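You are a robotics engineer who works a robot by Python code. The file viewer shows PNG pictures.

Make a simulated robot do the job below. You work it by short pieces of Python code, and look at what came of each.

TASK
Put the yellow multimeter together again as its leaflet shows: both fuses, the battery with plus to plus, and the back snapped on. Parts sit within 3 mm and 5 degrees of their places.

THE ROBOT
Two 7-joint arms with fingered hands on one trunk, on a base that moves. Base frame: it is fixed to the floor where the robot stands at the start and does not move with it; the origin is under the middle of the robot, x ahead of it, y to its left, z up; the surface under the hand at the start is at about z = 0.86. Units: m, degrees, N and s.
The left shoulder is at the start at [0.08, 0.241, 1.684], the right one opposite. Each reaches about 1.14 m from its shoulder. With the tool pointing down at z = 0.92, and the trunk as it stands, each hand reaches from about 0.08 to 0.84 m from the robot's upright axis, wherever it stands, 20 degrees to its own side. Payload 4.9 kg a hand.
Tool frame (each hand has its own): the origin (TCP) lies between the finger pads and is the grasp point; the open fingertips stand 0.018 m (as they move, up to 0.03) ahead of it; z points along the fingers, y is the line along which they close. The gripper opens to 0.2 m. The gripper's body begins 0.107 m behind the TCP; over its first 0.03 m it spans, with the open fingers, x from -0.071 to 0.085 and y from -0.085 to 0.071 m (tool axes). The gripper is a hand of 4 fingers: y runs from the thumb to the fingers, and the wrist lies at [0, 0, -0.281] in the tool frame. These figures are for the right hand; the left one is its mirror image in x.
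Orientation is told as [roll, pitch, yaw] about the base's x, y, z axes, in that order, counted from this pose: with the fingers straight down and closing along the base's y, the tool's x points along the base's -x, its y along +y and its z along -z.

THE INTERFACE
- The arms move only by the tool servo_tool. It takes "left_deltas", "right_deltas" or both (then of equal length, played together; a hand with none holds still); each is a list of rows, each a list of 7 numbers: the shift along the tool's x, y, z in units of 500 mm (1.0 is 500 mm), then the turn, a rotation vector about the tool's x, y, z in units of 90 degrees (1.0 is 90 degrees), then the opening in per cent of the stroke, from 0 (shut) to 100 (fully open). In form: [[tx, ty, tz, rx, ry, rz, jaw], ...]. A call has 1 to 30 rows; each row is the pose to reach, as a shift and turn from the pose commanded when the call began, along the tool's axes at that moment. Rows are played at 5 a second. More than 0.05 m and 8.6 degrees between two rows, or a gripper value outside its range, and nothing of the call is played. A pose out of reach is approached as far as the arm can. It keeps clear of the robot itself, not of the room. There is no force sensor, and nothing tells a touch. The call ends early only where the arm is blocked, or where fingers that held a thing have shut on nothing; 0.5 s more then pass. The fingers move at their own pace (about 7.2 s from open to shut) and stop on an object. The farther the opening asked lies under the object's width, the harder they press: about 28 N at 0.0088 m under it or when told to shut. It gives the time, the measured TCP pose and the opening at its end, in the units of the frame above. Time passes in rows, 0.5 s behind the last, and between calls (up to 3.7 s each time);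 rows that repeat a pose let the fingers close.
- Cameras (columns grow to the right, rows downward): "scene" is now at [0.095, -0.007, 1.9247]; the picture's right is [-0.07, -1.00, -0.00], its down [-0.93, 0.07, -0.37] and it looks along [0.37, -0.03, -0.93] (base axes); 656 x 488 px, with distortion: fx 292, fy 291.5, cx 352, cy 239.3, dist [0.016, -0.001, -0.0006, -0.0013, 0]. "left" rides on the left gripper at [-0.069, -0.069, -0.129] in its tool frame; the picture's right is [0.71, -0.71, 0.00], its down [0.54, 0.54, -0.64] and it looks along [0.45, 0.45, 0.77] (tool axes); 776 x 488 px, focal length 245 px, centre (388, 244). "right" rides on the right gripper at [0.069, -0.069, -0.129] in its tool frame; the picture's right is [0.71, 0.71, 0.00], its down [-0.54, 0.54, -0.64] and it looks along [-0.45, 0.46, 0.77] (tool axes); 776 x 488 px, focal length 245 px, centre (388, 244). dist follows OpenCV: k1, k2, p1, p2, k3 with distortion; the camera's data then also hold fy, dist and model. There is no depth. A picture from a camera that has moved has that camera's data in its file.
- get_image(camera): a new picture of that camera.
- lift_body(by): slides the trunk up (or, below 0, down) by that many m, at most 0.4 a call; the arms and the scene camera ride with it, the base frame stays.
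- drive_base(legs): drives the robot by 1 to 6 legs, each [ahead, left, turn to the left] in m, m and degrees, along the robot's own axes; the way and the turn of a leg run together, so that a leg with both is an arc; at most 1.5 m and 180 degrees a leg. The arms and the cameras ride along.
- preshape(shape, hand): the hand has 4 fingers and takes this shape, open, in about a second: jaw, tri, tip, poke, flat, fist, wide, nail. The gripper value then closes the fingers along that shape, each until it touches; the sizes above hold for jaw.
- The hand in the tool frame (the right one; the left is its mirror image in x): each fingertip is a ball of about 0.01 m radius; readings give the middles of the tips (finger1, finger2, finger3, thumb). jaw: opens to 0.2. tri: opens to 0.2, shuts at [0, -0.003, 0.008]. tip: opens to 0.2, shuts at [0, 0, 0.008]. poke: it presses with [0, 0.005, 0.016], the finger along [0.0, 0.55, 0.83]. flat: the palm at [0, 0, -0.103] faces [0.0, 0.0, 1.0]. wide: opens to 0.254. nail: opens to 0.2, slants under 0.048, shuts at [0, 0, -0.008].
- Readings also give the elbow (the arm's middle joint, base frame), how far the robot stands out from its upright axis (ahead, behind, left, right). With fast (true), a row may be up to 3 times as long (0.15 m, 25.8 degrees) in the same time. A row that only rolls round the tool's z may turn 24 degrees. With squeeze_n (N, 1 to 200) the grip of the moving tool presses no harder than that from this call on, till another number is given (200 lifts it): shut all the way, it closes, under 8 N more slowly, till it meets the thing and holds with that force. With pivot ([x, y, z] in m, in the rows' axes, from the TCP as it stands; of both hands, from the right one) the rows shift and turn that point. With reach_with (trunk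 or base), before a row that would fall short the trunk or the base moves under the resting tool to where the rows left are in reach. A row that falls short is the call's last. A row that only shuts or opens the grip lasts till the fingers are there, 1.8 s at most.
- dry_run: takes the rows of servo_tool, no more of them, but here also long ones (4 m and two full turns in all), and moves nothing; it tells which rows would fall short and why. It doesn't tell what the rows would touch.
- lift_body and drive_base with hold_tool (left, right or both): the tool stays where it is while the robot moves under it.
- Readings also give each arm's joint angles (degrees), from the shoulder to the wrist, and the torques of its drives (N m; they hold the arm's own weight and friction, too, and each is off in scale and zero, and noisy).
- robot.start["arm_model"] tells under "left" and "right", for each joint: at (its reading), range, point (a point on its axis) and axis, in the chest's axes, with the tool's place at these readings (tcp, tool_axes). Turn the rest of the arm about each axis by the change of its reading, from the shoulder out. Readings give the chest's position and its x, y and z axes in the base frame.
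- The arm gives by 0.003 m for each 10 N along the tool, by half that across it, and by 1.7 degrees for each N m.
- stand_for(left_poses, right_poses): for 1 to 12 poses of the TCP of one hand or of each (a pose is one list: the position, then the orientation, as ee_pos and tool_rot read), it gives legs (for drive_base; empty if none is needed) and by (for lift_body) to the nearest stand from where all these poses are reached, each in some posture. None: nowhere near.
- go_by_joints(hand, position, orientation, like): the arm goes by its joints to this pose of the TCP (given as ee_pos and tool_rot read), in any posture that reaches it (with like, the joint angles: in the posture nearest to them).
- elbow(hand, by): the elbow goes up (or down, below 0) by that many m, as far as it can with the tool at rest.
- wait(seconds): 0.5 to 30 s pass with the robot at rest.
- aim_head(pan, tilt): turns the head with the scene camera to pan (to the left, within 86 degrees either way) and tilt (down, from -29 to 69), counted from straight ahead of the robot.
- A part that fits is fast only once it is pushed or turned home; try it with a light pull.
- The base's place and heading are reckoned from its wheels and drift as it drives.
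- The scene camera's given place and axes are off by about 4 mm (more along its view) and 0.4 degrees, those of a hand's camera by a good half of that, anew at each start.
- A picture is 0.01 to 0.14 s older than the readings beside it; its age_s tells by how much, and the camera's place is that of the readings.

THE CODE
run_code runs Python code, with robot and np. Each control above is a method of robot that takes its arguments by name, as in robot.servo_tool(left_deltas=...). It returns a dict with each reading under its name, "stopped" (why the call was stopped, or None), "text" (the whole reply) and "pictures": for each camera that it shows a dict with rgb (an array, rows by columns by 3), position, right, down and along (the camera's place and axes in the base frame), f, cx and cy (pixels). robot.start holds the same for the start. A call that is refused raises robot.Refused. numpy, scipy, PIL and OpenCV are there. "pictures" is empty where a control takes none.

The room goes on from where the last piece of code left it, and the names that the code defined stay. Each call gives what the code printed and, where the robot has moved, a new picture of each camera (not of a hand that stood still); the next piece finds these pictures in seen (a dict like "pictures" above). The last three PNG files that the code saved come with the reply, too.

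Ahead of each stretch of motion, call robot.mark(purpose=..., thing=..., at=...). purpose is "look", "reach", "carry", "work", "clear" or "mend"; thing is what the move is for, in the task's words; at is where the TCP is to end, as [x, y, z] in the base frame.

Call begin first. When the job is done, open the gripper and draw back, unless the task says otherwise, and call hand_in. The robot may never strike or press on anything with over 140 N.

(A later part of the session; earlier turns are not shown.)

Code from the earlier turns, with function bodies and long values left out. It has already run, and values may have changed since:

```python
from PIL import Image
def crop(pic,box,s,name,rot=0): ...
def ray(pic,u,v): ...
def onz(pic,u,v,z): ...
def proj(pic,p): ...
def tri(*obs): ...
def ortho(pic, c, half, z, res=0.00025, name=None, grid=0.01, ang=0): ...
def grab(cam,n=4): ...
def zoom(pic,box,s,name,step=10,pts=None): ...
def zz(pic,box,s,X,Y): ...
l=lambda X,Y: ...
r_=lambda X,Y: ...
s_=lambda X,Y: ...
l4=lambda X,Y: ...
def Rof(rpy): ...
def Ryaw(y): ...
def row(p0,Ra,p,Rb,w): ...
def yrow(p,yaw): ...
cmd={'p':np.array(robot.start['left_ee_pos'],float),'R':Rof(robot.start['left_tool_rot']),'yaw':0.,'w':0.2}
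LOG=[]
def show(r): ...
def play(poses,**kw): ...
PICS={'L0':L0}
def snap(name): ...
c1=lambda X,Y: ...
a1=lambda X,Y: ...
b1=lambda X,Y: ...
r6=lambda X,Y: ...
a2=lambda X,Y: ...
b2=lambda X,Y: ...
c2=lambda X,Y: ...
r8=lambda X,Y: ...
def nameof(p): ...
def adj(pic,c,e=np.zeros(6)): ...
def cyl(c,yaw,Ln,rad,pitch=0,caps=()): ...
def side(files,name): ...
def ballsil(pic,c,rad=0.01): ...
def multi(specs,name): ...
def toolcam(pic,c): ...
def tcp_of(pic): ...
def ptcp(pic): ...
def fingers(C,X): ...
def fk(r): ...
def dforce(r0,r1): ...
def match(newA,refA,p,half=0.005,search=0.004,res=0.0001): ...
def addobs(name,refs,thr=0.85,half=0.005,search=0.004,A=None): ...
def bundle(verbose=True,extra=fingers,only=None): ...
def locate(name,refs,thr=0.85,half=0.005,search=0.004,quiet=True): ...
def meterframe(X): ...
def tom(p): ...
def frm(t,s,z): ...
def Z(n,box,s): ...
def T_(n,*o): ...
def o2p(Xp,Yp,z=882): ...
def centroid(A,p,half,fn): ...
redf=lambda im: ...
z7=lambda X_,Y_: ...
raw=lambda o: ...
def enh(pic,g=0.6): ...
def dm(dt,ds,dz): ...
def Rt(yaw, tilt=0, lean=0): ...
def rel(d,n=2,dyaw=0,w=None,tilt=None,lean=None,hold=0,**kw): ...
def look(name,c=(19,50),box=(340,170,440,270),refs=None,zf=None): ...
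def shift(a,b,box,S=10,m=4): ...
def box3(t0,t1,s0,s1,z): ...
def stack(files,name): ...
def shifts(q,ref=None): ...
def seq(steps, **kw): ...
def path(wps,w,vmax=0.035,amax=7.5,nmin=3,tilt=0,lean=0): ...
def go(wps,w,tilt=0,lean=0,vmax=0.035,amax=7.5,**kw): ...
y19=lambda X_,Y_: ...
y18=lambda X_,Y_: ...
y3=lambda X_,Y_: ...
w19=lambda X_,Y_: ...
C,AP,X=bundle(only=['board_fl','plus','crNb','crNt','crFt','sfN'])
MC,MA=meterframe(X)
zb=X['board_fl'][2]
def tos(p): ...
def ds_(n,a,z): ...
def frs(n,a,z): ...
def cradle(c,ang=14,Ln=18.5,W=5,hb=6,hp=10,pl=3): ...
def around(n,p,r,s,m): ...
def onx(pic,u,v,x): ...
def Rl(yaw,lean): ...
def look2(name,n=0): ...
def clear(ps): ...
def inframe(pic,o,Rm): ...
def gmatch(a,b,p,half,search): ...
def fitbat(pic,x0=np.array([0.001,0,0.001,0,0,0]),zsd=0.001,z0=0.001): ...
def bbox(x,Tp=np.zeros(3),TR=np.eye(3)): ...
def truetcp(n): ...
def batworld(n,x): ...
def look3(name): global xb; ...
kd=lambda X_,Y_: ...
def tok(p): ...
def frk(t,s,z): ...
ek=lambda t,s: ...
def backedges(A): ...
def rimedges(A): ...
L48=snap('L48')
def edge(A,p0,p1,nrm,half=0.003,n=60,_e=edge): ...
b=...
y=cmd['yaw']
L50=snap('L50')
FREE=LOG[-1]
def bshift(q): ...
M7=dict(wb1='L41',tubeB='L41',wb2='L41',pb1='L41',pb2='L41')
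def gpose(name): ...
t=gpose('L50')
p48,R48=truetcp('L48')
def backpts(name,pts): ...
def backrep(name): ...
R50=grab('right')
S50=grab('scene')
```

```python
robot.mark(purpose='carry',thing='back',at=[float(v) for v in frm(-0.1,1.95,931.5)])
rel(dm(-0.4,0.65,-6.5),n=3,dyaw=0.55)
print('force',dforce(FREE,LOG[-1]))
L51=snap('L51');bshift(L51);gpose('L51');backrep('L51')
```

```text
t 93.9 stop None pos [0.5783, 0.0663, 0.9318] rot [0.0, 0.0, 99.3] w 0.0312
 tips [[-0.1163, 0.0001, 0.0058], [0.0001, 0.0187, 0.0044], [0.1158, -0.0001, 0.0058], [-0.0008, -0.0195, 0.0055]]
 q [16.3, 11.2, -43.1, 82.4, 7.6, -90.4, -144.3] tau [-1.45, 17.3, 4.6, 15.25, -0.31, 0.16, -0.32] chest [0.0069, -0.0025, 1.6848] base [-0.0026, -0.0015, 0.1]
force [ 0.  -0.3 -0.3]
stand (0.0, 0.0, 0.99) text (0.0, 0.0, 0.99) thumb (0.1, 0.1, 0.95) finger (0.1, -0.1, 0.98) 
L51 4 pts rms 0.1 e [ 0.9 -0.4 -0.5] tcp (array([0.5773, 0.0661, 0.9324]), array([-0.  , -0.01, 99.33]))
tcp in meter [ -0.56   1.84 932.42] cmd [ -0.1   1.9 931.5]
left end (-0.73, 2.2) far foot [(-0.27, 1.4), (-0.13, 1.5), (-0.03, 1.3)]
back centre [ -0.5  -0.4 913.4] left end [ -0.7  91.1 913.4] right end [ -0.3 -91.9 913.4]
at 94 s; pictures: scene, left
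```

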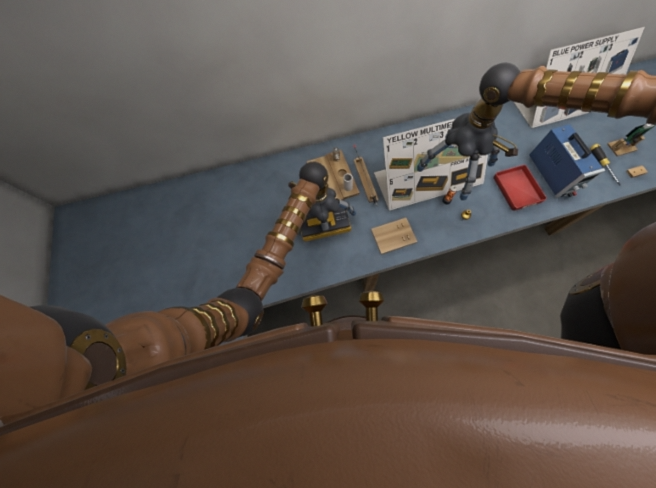

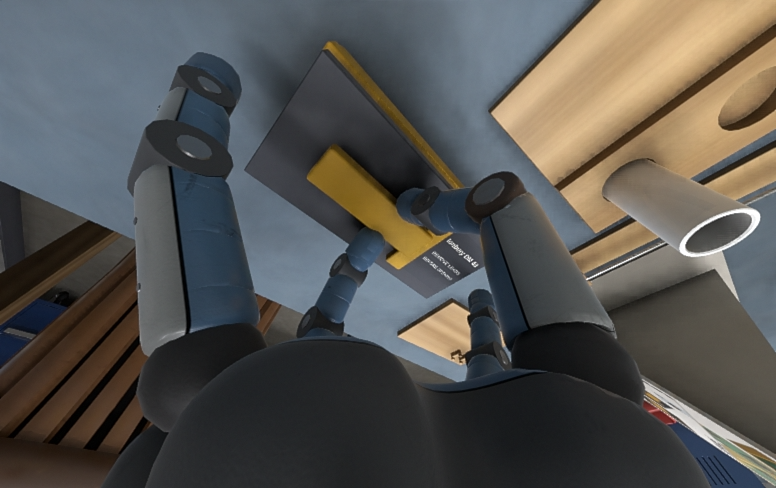

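```python
FREE=LOG[-1]
robot.mark(purpose='work',thing='back',at=[float(v) for v in frm(-0.2,1.9,925)])
rel(dm(-0.15,0,-6),n=3)
print('force',dforce(FREE,LOG[-1]))
L52=snap('L52');bshift(L52);gpose('L52');backrep('L52')
```

```text
t 94.9 stop None pos [0.5769, 0.0665, 0.9265] rot [-0.1, 0.0, 99.3] w 0.0312
 tips [[-0.1163, 0.0001, 0.0058], [0.0001, 0.0187, 0.0044], [0.1158, -0.0001, 0.0058], [-0.0008, -0.0195, 0.0055]]
 q [16.2, 11.2, -43.1, 81.6, 7.6, -89.5, -144.4] tau [-1.85, 17.45, 4.71, 14.49, -0.16, -0.03, -0.33] chest [0.0068, -0.0026, 1.6848] base [-0.0026, -0.0015, 0.1]
force [ 0.6 -0.   0.5]
stand (0.0, 0.6, 0.99) text (-0.1, 0.0, 0.98) thumb (0.1, 0.0, 0.95) finger (0.0, 0.1, 0.98) 
L52 4 pts rms 0.17 e [ 0.4 -0.1 -0.5] tcp (array([0.5767, 0.0662, 0.9263]), array([ 0.  ,  0.01, 99.34]))
tcp in meter [ -1.16   2.04 926.32] cmd [ -0.2   1.9 925.5]
left end (-0.73, 2.8) far foot [(-0.33, 1.6), (-0.2, 1.6), (-0.1, 1.2)]
back centre [ -1.1  -0.2 907.3] left end [ -1.3  91.3 907.3] right end [ -0.8 -91.7 907.3]
at 95 s; pictures: scene, left
```

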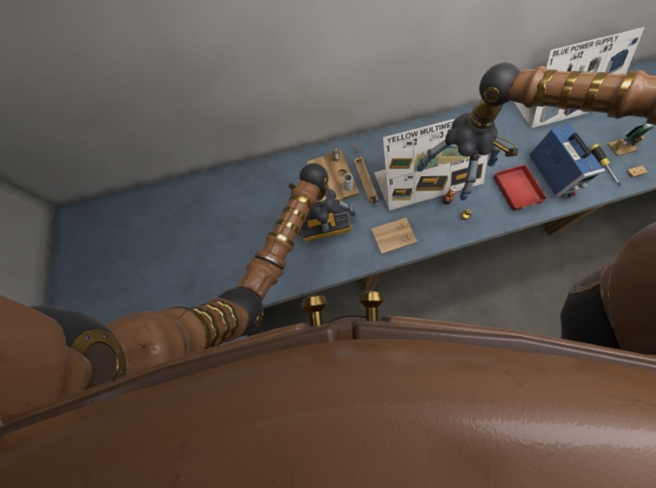

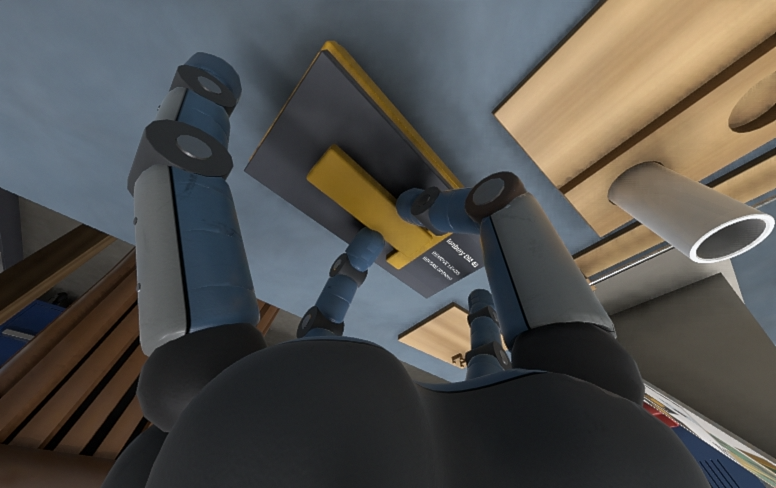

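```python
FREE2=LOG[-1]
rel(dm(0.15,0,-4),n=2)
print('force',dforce(FREE,LOG[-1]),dforce(FREE2,LOG[-1]))
L53=snap('L53');bshift(L53);gpose('L53');backrep('L53')
```

```text
t 95.7 stop None pos [0.5771, 0.0676, 0.9244] rot [-0.1, 0.1, 99.3] w 0.0313
 tips [[-0.1163, 0.0001, 0.0058], [0.0001, 0.0187, 0.0044], [0.1158, -0.0001, 0.0058], [-0.0008, -0.0195, 0.0055]]
 q [16.2, 11.2, -43.1, 81.3, 7.6, -89.2, -144.4] tau [-1.42, 15.43, 4.66, 12.71, -0.45, 0.05, -0.36] chest [0.0064, -0.0028, 1.6848] base [-0.0026, -0.0015, 0.1]
force [-0.  -0.7  5.4] [-0.6 -0.6  5. ]
stand (-0.3, 1.2, 0.99) text (0.1, 0.2, 0.89) thumb (0.0, 0.1, 0.95) finger (0.0, 0.1, 0.99) 
L53 4 pts rms 0.15 e [ 0.6  0.5 -0.1] tcp (array([0.5766, 0.0658, 0.9244]), array([-0.04,  0.07, 99.29]))
tcp in meter [ -1.29   1.68 924.41] cmd [ -0.1   1.9 921.5]
left end (-0.83, 2.9) far foot [(-0.17, 1.6), (-0.07, 1.6), (0.0, 1.2)]
back centre [ -1.2  -0.6 905.4] left end [ -1.3  90.9 905.2] right end [ -1.  -92.1 905.5]
at 96 s; pictures: scene
```

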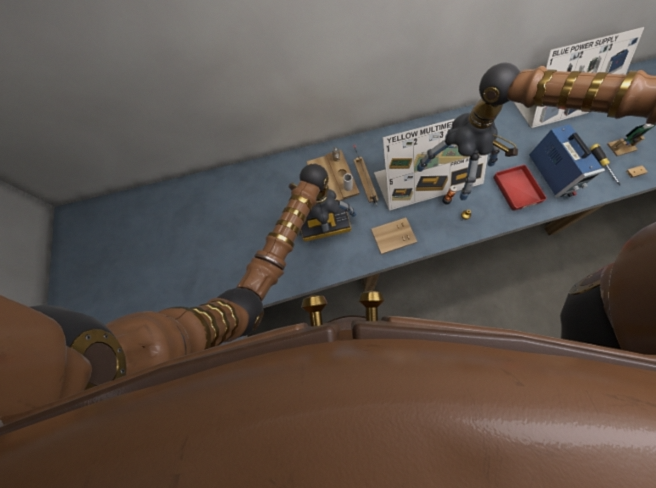

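```python
zoom(L53,(230,25,500,310),4,'a.png')
R53=grab('right',4)
AR=adj(R53,C[1])
pp=np.array([proj(AR,frm(t,s,z)) for t in(-45,45) for s in(-95,95) for z in (860,920)]);print(pp.min(0),pp.max(0))
b=(int(pp[:,0].min()-10),int(pp[:,1].min()-10),int(pp[:,0].max()+10),int(pp[:,1].max()+10));RB=b
zoom(R53,b,10,'b.png')
S53=grab('scene',4);zoom(S53,(290,195,370,255),12,'c.png')
```

```text
[[484.7308 212.8367]] [[580.6872 290.5517]]
Traceback (most recent call last):
  File "code86", line 5, in <module>
    b=(int(pp[:,0].min()-10),int(pp[:,1].min()-10),int(pp[:,0].max()+10),int(pp[:,1].max()+10));RB=b
                                 ~~^^^^^
IndexError: index 1 is out of bounds for axis 1 with size 1
at 96 s; pictures: a.png
```

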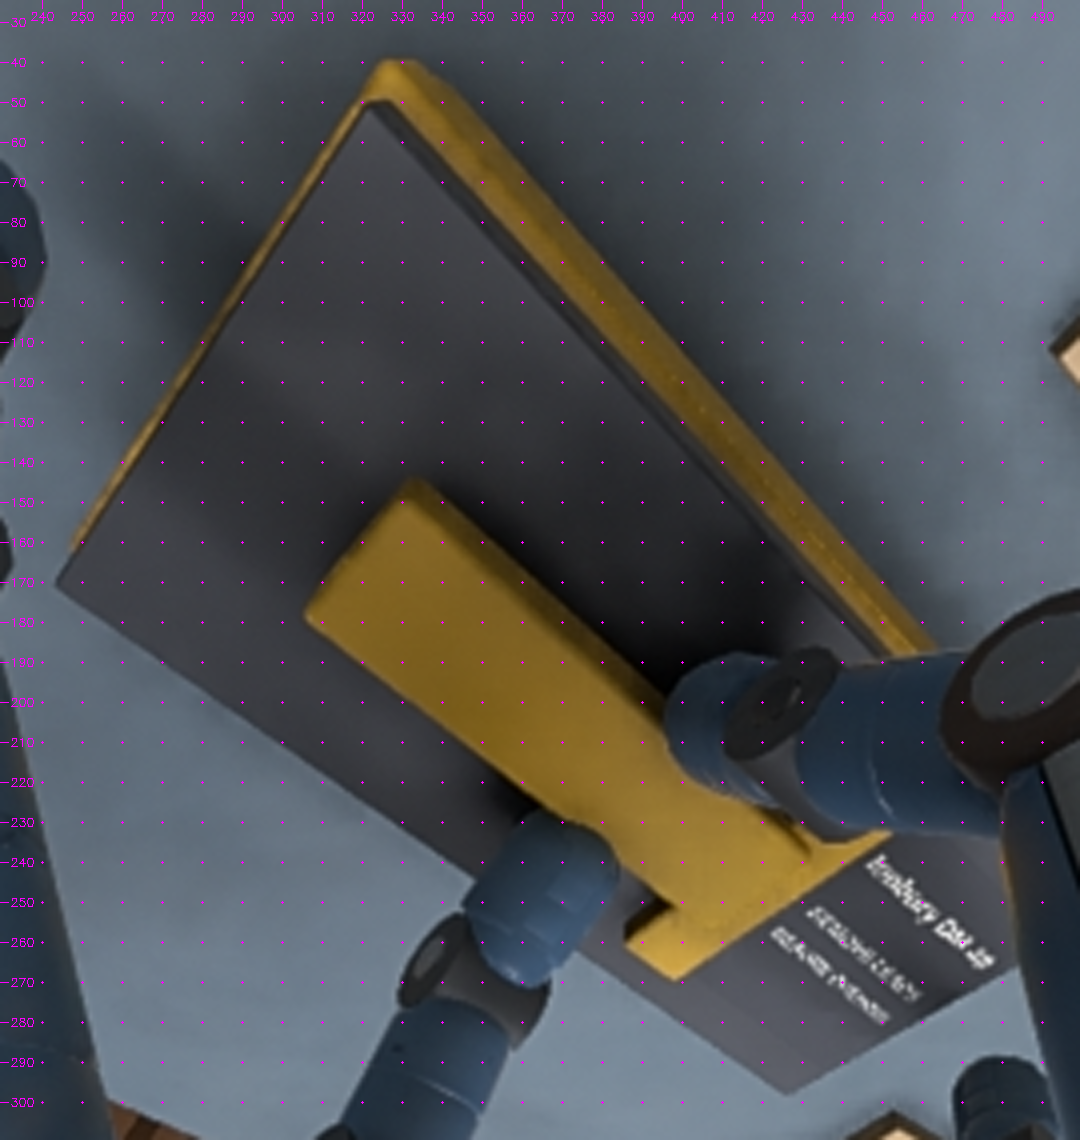

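```python
RB=(470,200,595,305)
zoom(R53,RB,9,'b.png')
S53=grab('scene',4);zoom(S53,(290,195,370,255),12,'c.png')
```

```text
at 96 s; pictures: b.png, c.png
```

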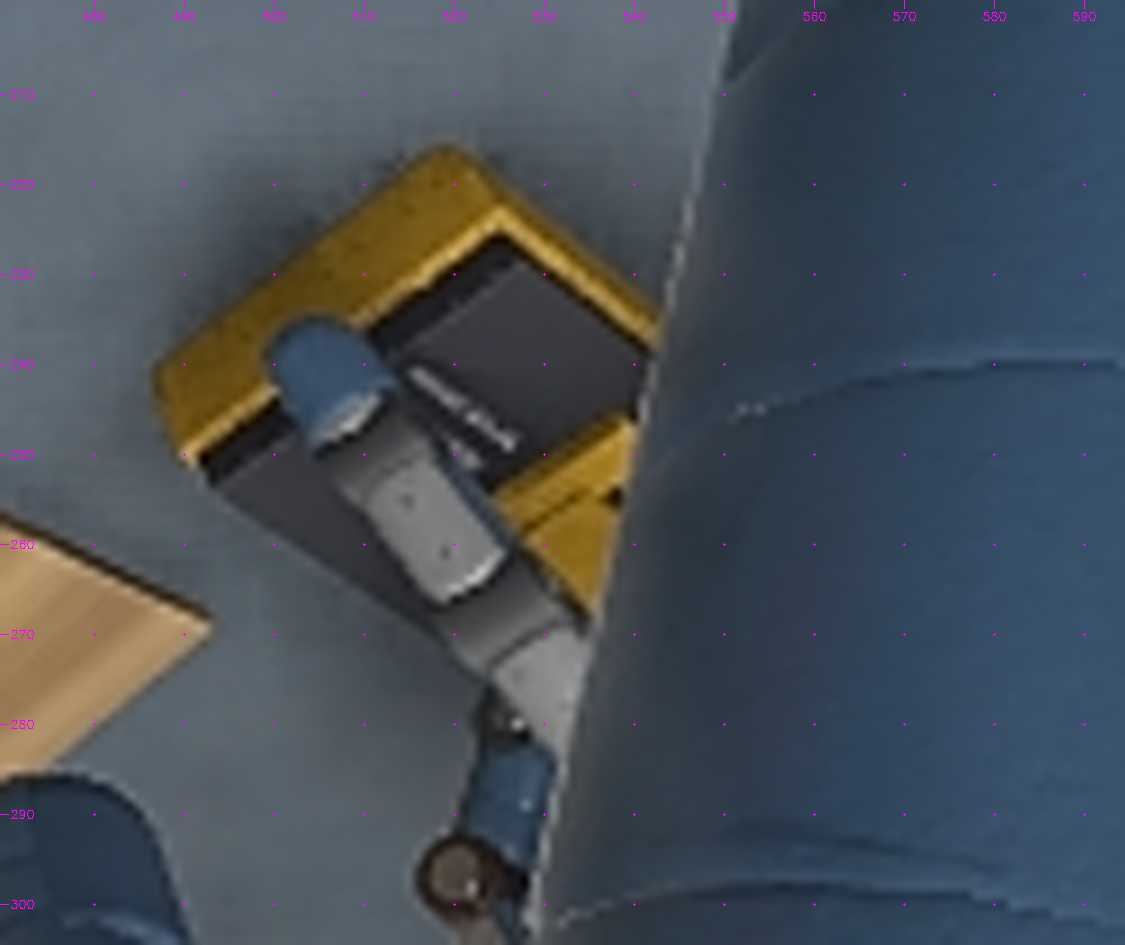

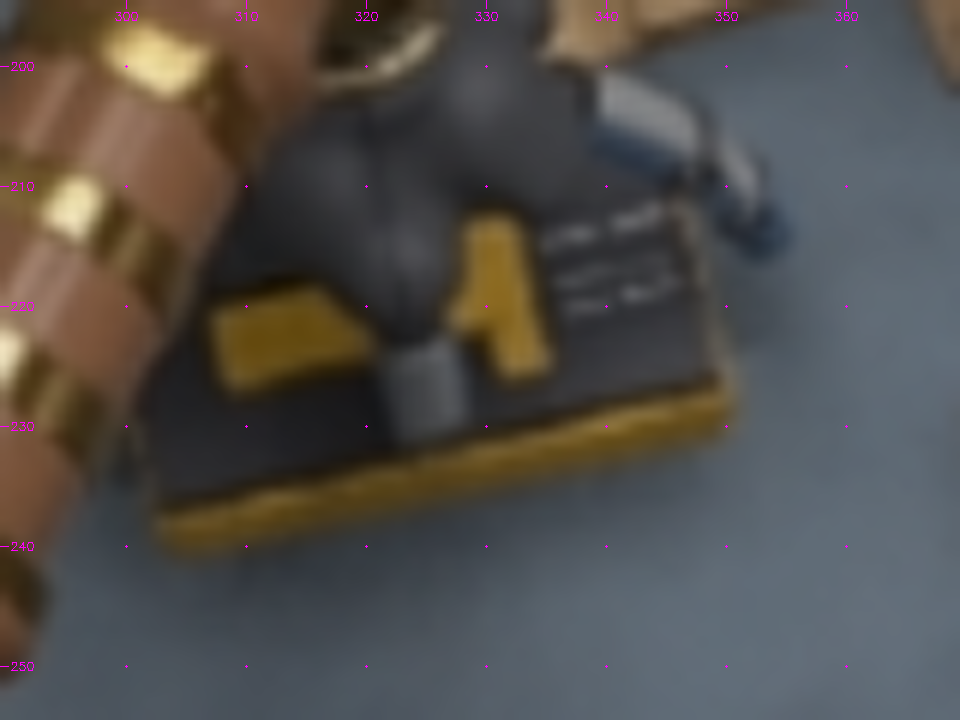

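```python
rel(dm(0,0,-7),n=3)
print('force',dforce(FREE,LOG[-1]),dforce(FREE2,LOG[-1]))
L54=snap('L54');bshift(L54);gpose('L54');backrep('L54')
zoom(L54,(230,25,500,310),4,'a.png')
R54=grab('right',4);zoom(R54,RB,9,'b.png')
```

```text
t 96.4 stop None pos [0.5765, 0.0661, 0.9234] rot [-0.4, 0.2, 99.5] w 0.0324
 tips [[-0.1163, 0.0001, 0.0058], [0.0001, 0.0187, 0.0044], [0.1158, -0.0001, 0.0058], [-0.0002, -0.0181, 0.0049]]
 q [16.1, 11.3, -43.1, 80.9, 7.5, -88.7, -144.3] tau [-1.82, 10.86, 4.2, 6.44, -0.4, 0.76, -0.29] chest [0.0041, -0.0038, 1.6845] base [-0.0027, -0.0015, 0.1]
force [-2.7  0.4 21.9] [-3.3  0.4 21.4]
stand (-1.1, 2.2, 0.99) text (-0.3, 1.3, 0.88) thumb (-0.5, 1.1, 0.9) finger (-0.3, 0.1, 0.98) 
L54 4 pts rms 0.2 e [ 0.6 -0.8 -0. ] tcp (array([0.5769, 0.0659, 0.9236]), array([-0.42,  0.09, 99.41]))
tcp in meter [ -0.97   1.73 923.59] cmd [ -0.1   1.9 914.5]
left end (-0.67, 2.7) far foot [(-0.47, 1.6), (-0.3, 1.7), (-0.2, 1.1)]
back centre [ -0.8  -0.6 904.5] left end [ -1.1  90.9 904.4] right end [ -0.4 -92.1 904.7]
at 96 s; pictures: scene, a.png, b.png
```

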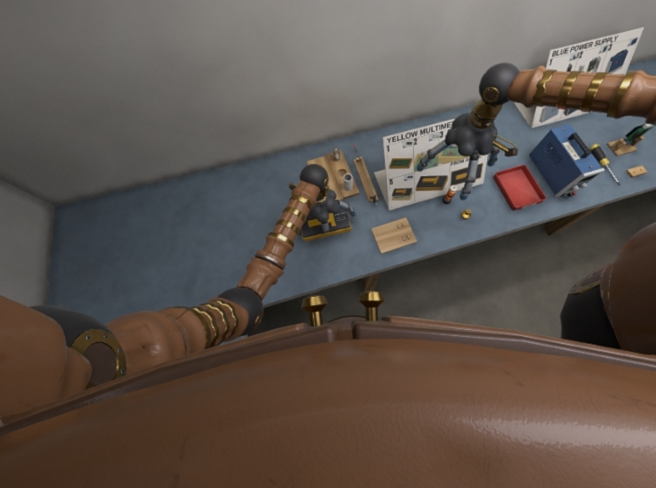

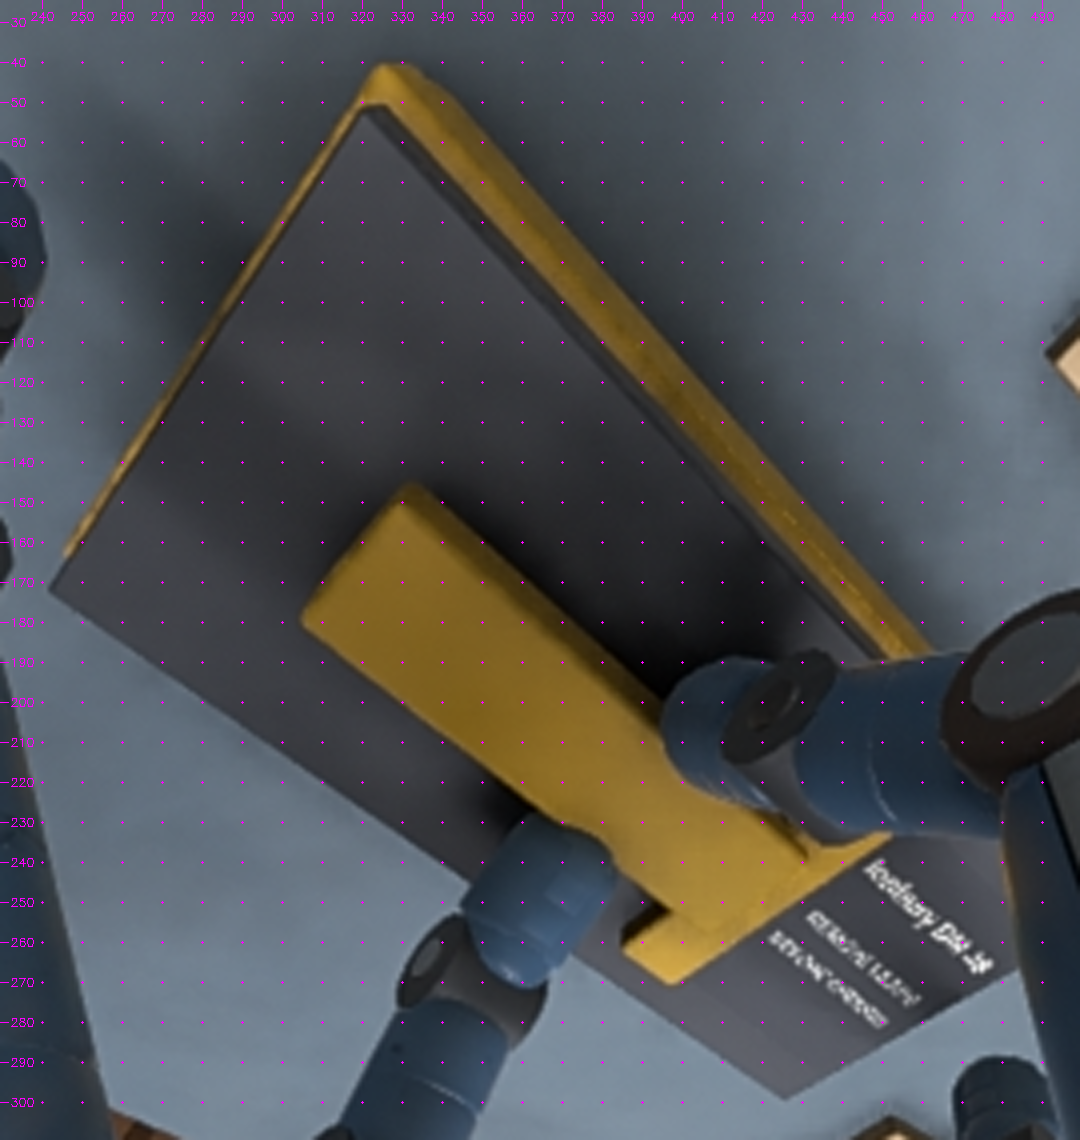

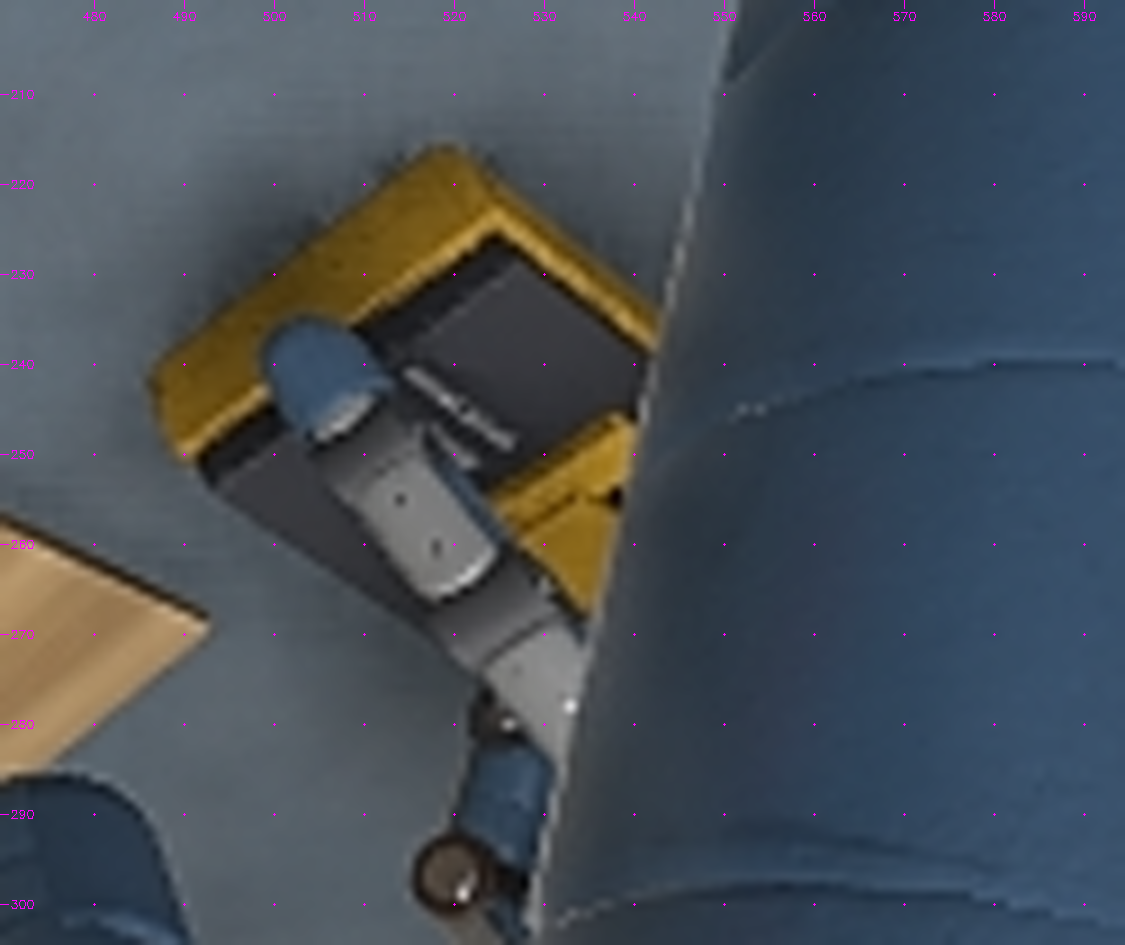

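```python
for nm in ['L52','L53','L54']:
    A=AP[nm]
    for z in (905.7,):
        print(nm,z,'left',edge(A,frm(-30,91.5,z),frm(30,91.5,z),dm(0,1000,0),0.0015),
          'near',[edge(A,frm(-43,a,z),frm(-43,b,z),dm(1000,0,0),0.003) for a,b in((85,60),(50,25),(-50,-85))],
          'right',edge(A,frm(-35,-91.5,z),frm(20,-91.5,z),dm(0,1000,0),0.004))
print([k for k in PICS])
```

```text
L52 905.7 left (0.38, 2.2) near [(-2.5, 2.3), (-2.3, 3.3), (-1.8, 2.2)] right (-3.07, 3.6)
L53 905.7 left (-0.25, 2.7) near [(-1.7, 2.5), (-1.45, 3.1), (-1.0, 2.2)] right (-2.0, 3.7)
L54 905.7 left (-0.12, 2.6) near [(-2.05, 2.7), (-1.75, 3.3), (-1.1, 2.3)] right (-2.0, 3.7)
['L0', 'L1', 'L2', 'R0', 'S0', 'L3', 'L4', 'L5', 'L6', 'L7', 'L8', 'L9', 'L10', 'L11', 'L12', 'L13', 'L14', 'L15', 'L16', 'L17', 'L18', 'L19', 'L20', 'L21', 'L22', 'L23', 'L24', 'L25', 'L26', 'L27', 'L28', 'L29', 'L30', 'L31', 'L32', 'L32b', 'L33', 'L34', 'L35', 'L36', 'L37', 'L38', 'L39', 'L40', 'L41', 'L42', 'L43', 'L44', 'L45', 'L46', 'L47', 'L48', 'L49', 'L50', 'L51', 'L52', 'L53', 'L54']
at 96 s; pictures: none, as the robot has not moved
```

```python
rel(dm(-0.3,0,-5.5),n=3)
print('force',dforce(FREE,LOG[-1]),dforce(FREE2,LOG[-1]))
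L55=snap('L55');bshift(L55);gpose('L55');backrep('L55')
def bedges(nm,z=905.7):
    A=AP[nm]
    print(nm,z,'left',edge(A,frm(-30,91.5,z),frm(30,91.5,z),dm(0,1000,0),0.0015),
          'near',[edge(A,frm(-43,a,z),frm(-43,b,z),dm(1000,0,0),0.004) for a,b in((85,60),(50,25),(-50,-85))],
          'right',edge(A,frm(-35,-91.5,z),frm(20,-91.5,z),dm(0,1000,0),0.006))
bedges('L55')
zoom(L55,(230,25,500,310),4,'a.png')
R55=grab('right',4);zoom(R55,RB,9,'b.png')
```

```text
t 97.2 stop None pos [0.5791, 0.0663, 0.9224] rot [-0.5, 0.2, 99.5] w 0.034
 tips [[-0.1163, 0.0001, 0.0058], [0.0, 0.0199, 0.0044], [0.1158, -0.0001, 0.0058], [0.0, -0.0184, 0.0039]]
 q [16.0, 11.5, -43.0, 80.6, 7.6, -88.4, -144.2] tau [-1.97, 6.84, 3.71, 1.76, -0.26, 1.46, -0.35] chest [0.0017, -0.003, 1.685] base [-0.0026, -0.0015, 0.1]
force [-5.1  1.8 35. ] [-5.7  1.8 34.5]
stand (-2.1, 3.4, 0.99) text (-1.0, 2.2, 0.9) thumb (-1.0, 2.0, 0.9) finger (-1.1, 0.7, 0.98) 
L55 4 pts rms 0.2 e [ 1.  -0.8 -0.1] tcp (array([0.5778, 0.0659, 0.9229]), array([-0.47,  0.09, 99.38]))
tcp in meter [ -0.11   1.65 922.91] cmd [ -0.4   1.9 909. ]
left end (-0.7, 2.4) far foot [(-0.23, 1.5), (-0.1, 1.6), (-0.03, 1.0)]
back centre [  0.1  -0.6 903.9] left end [ -0.1  90.9 903.7] right end [  0.4 -92.1 904. ]
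L55 905.7 left (-0.18, 2.4) near [(-1.73, 3.0), (-1.47, 3.8), (-1.0, 2.7)] right (-1.9, 4.8)
at 97 s; pictures: scene, a.png, b.png
```

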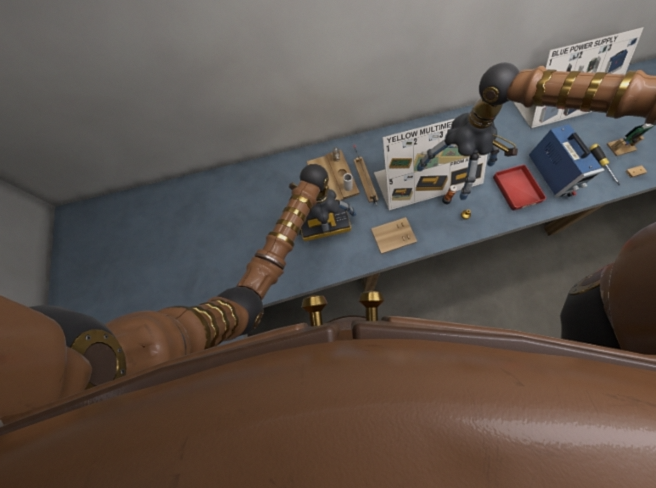

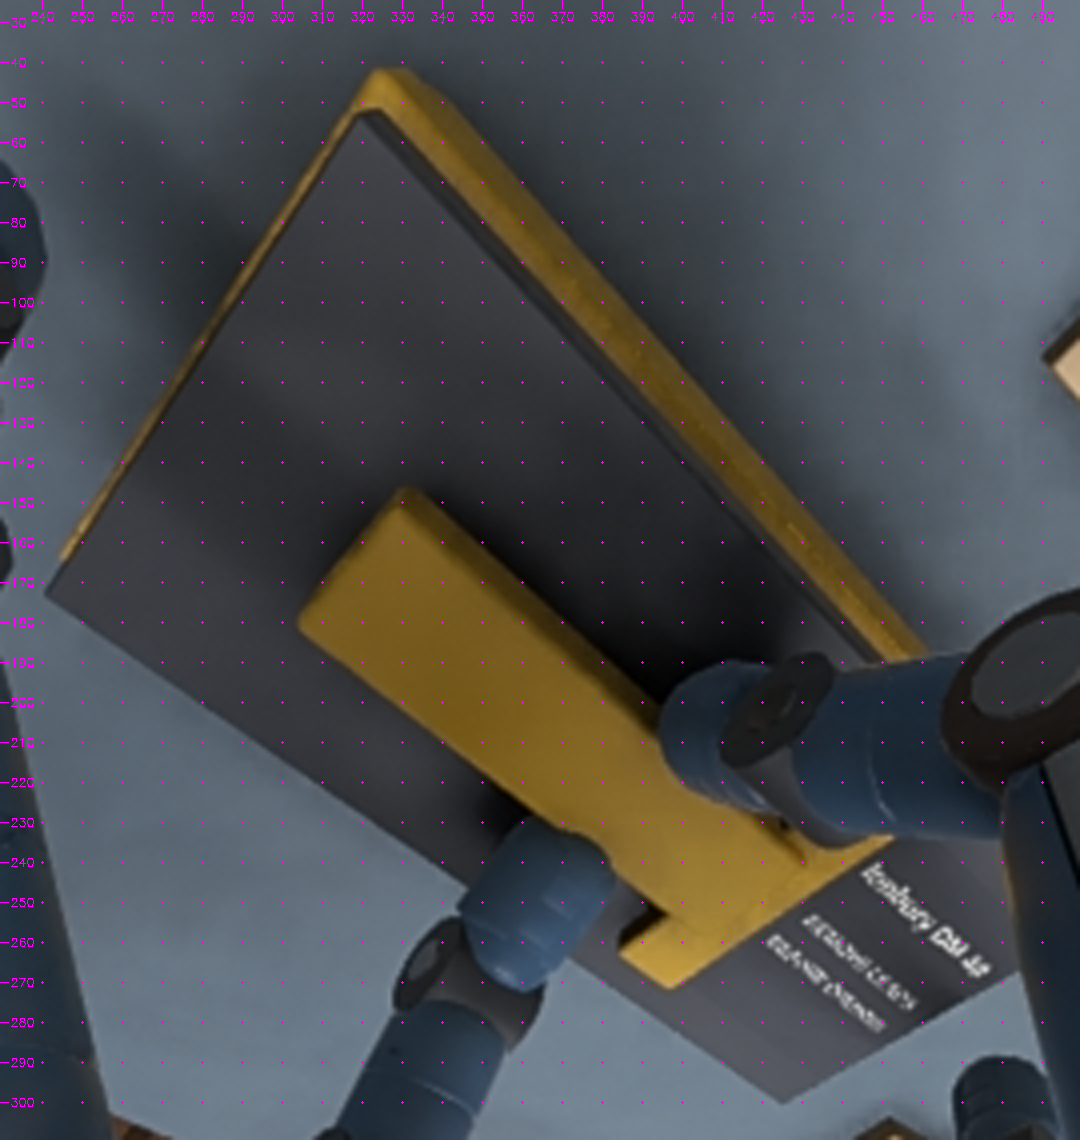

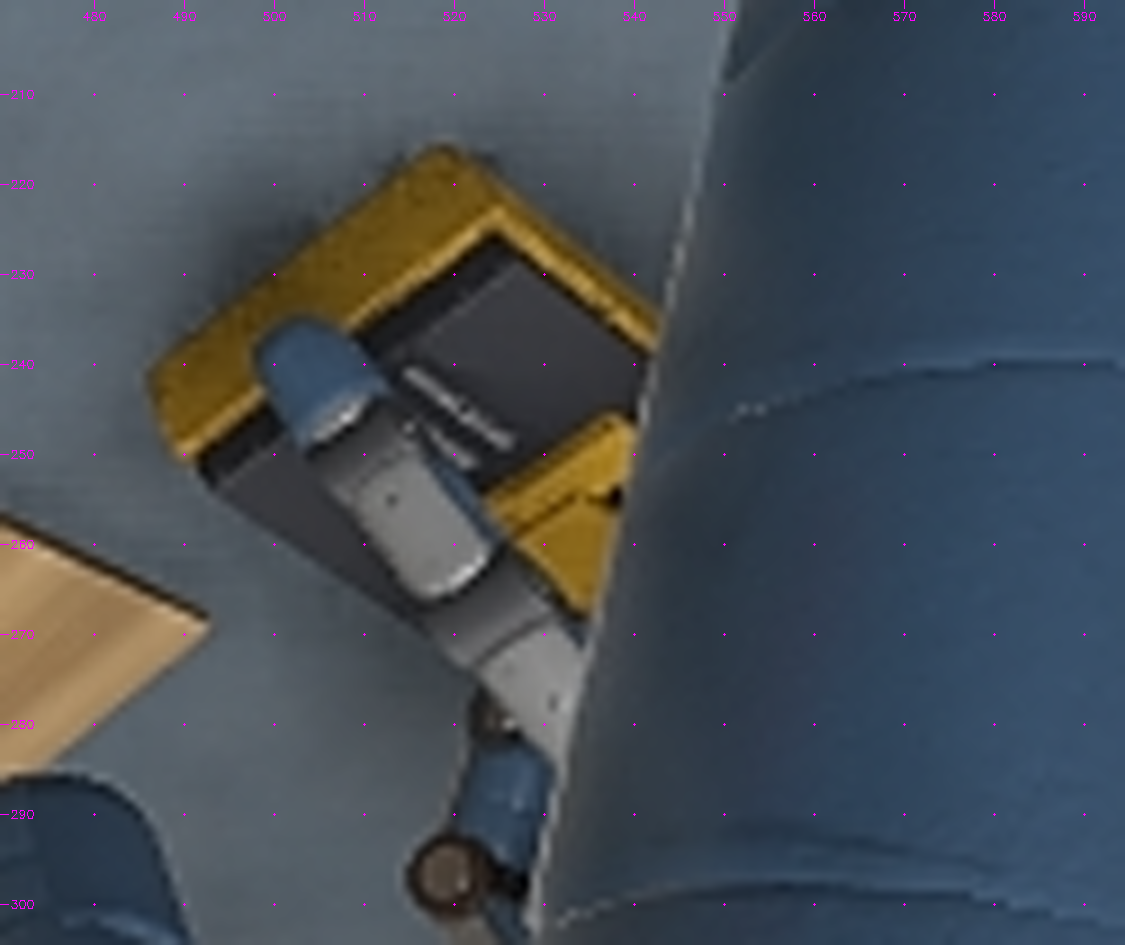

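```python
robot.mark(purpose='work',thing='back',at=[float(v) for v in frm(-0.4,1.9,927.5)])
seq([(0,0,6,.018),(0,0,12,.018),(0,0,16,.018),(0,0,18.5,.018)])
print('force',dforce(FREE,LOG[-1]),dforce(FREE2,LOG[-1]))
L56=snap('L56');bshift(L56);gpose('L56');backrep('L56');bedges('L56')
zoom(L56,(230,25,500,310),4,'a.png')
R56=grab('right',4);zoom(R56,RB,9,'b.png')
```

```text
t 98.3 stop None pos [0.5772, 0.0693, 0.9275] rot [-0.1, 0.0, 99.4] w 0.0318
 tips [[-0.1163, 0.0001, 0.0058], [0.0002, 0.019, 0.0047], [0.1158, -0.0001, 0.0058], [-0.0003, -0.0206, 0.0053]]
 q [16.4, 10.9, -42.9, 82.0, 7.4, -89.8, -144.6] tau [-1.58, 18.64, 5.05, 16.49, -0.19, 0.05, -0.37] chest [0.0083, -0.0026, 1.6836] base [-0.0025, -0.0015, 0.1]
force [ 0.5  0.  -3.6] [-0.2  0.  -4. ]
stand (-0.4, 1.2, 0.99) text (-0.6, -1.0, 0.92) thumb (0.0, 0.3, 0.92) finger (-0.1, 0.1, 0.98) 
L56 4 pts rms 0.2 e [ 1.1  0.2 -0.4] tcp (array([0.5763, 0.0673, 0.9271]), array([-0.02,  0.08, 99.35]))
tcp in meter [ -1.39   3.2  927.13] cmd [ -0.4   1.9 927.5]
left end (1.27, 1.9) far foot [(-0.4, 1.7), (-0.17, 1.6), (0.03, 1.3)]
back centre [ -1.3   0.9 908.1] left end [ -1.5  92.4 908. ] right end [ -1.1 -90.6 908.2]
L56 905.7 left (1.13, 0.9) near [(-3.47, 2.6), (-3.0, 3.8), (-1.47, 2.6)] right (-1.1, 4.9)
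at 98 s; pictures: scene, left, a.png, b.png
```

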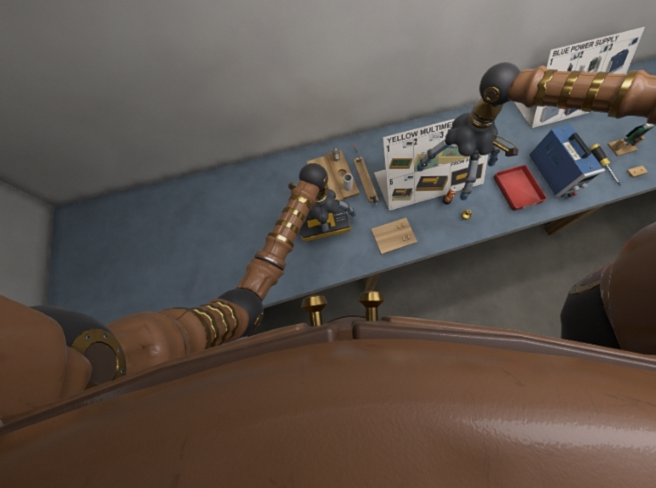

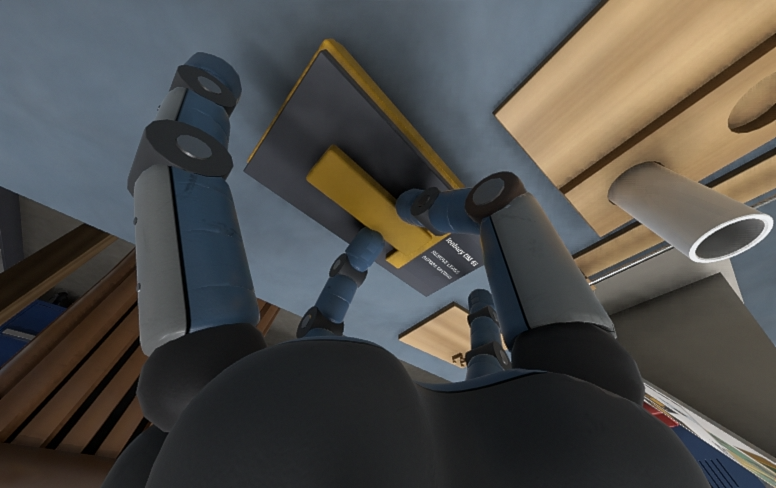

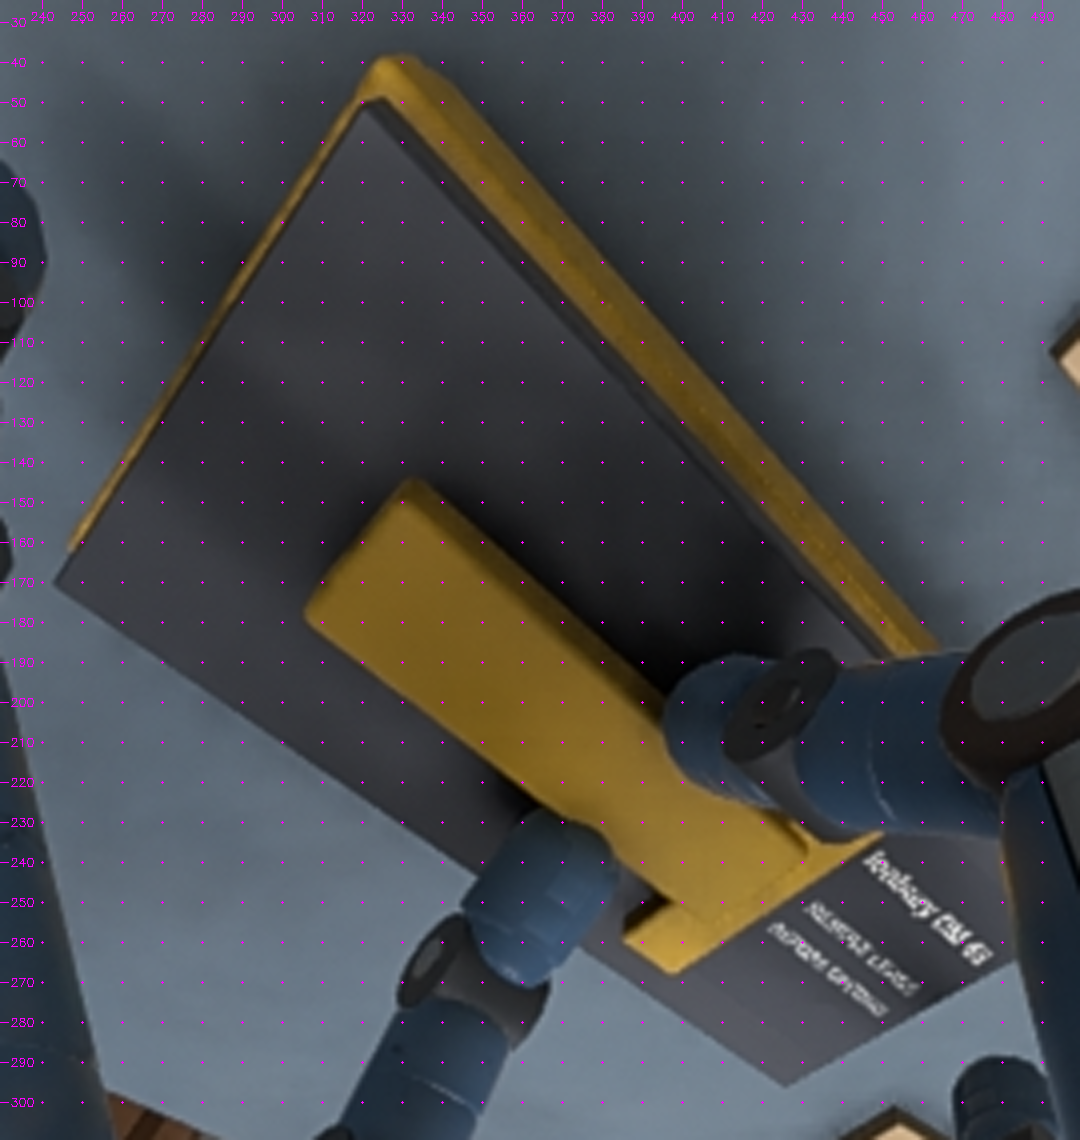

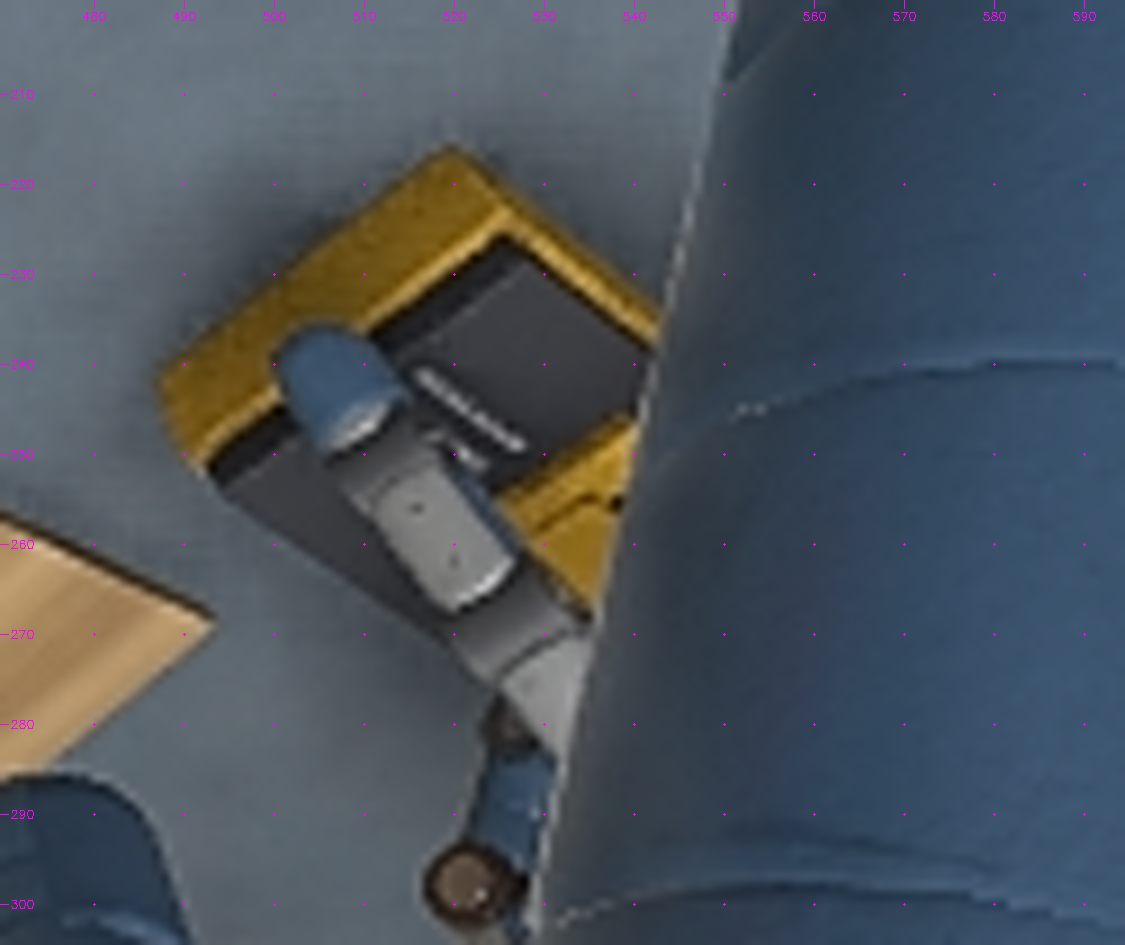

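```python
robot.mark(purpose='carry',thing='yellow multimeter',at=[float(v) for v in frm(-0.4,1.5,924)])
rel(dm(0,-0.4,-4),n=2)
print('force',dforce(FREE,LOG[-1]))
END=np.array([0.53,0.16,1.12])
robot.mark(purpose='clear',thing='back',at=[float(v) for v in END])
r=seq([(0,0,0,.052)])
L57=snap('L57');gpose('L57');bedges('L57')
if r['left_width']>0.042:
    p0=cmd['p'].copy();d=END-p0
    fz=[0.04,0.14,0.30,0.50,0.70,0.86,0.96,1.0];fx=[0,0,0.07,0.24,0.48,0.74,0.92,1.0]
    play([(p0+d*np.array([a,a,b]),cmd['R'],0.052+0.004*(i+1)) for i,(a,b) in enumerate(zip(fx,fz))])
```

```text
t 98.9 stop None pos [0.5773, 0.066, 0.9252] rot [-0.1, 0.0, 99.4] w 0.0318
 tips [[-0.1163, 0.0001, 0.0058], [0.0002, 0.019, 0.0047], [0.1158, -0.0001, 0.0058], [-0.0003, -0.0206, 0.0053]]
 q [16.1, 11.1, -42.9, 81.5, 7.5, -89.4, -144.4] tau [-1.44, 17.22, 4.8, 14.59, -0.1, 0.28, -0.38] chest [0.0081, -0.0024, 1.6838] base [-0.0026, -0.0015, 0.1]
force [-0.3  0.5  1.4]
t 100.4 stop None pos [0.5767, 0.0662, 0.9266] rot [-0.2, 0.1, 99.4] w 0.0518
 tips [[-0.1419, 0.0001, -0.0096], [0.0004, 0.0343, 0.0086], [0.1425, 0.0004, -0.0113], [0.0, -0.0346, 0.0081]]
 q [16.2, 11.1, -42.9, 81.7, 7.5, -89.5, -144.4] tau [-1.69, 15.6, 4.73, 12.55, -0.28, 0.1, -0.34] chest [0.0069, -0.0021, 1.6851] base [-0.0026, -0.0015, 0.1]
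L57 4 pts rms 0.14 e [-0.6  0.3  0.1] tcp (array([0.5765, 0.0662, 0.9264]), array([-0.09,  0.09, 99.32]))
tcp in meter [ -1.29   2.14 926.38] cmd [ -0.4   1.5 923.5]
left end (-0.2, 3.1) far foot [(-0.1, 1.6), (-0.03, 1.8), (0.0, 1.3)]
L57 905.7 left (0.35, 3.0) near [(-1.53, 3.0), (-1.4, 3.2), (-1.0, 2.8)] right (-1.4, 4.5)
t 104.8 stop None pos [0.5284, 0.162, 1.1187] rot [0.0, -0.1, 99.4] w 0.0839
 tips [[-0.1446, 0.0002, -0.0122], [-0.0002, 0.0523, 0.0086], [0.1459, 0.0001, -0.0132], [-0.0001, -0.0521, 0.0078]]
 q [63.0, 17.7, -84.8, 115.2, 19.5, -115.4, -140.3] tau [-2.17, 9.25, 7.07, 13.31, -0.25, 0.09, -0.29] chest [0.0061, -0.001, 1.6835] base [-0.0026, -0.0015, 0.1]
at 105 s; pictures: scene, left
```

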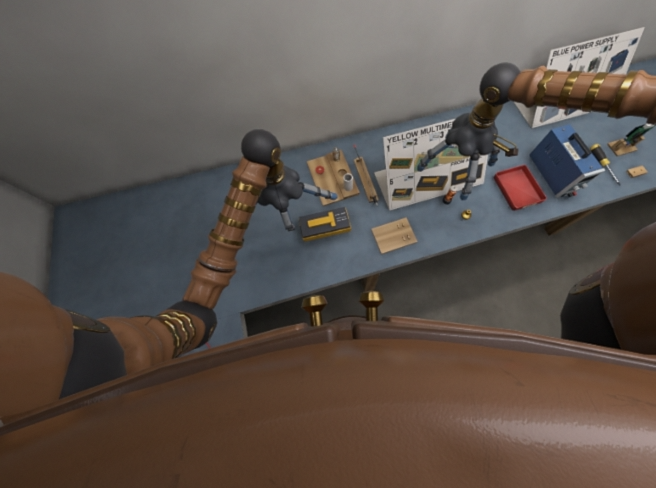

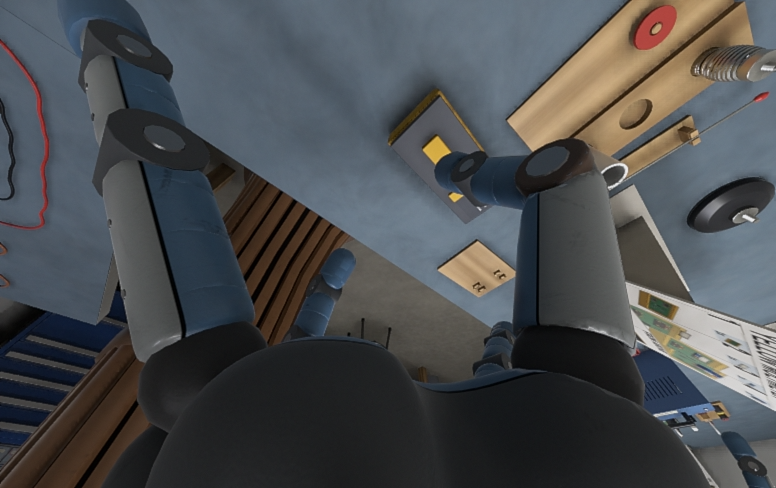

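```python
L58=snap('L58');R58=grab('right',4);S58=grab('scene',4)
multi([(L58,(375,75,505,235),6,None),(R58,(475,205,555,305),9,None)],'a.png')
multi([(PICS['S0'],(270,90,656,290),3,None)],'b.png')
multi([(S58,(270,90,656,290),3,None)],'c.png')
im=np.vstack([np.array(Image.open('b.png').convert('RGB')),np.array(Image.open('c.png').convert('RGB'))]);Image.fromarray(im).save('b.png')
zoom(S58,(290,195,370,255),12,'c.png')
```

```text
at 105 s; pictures: a.png, b.png, c.png
```

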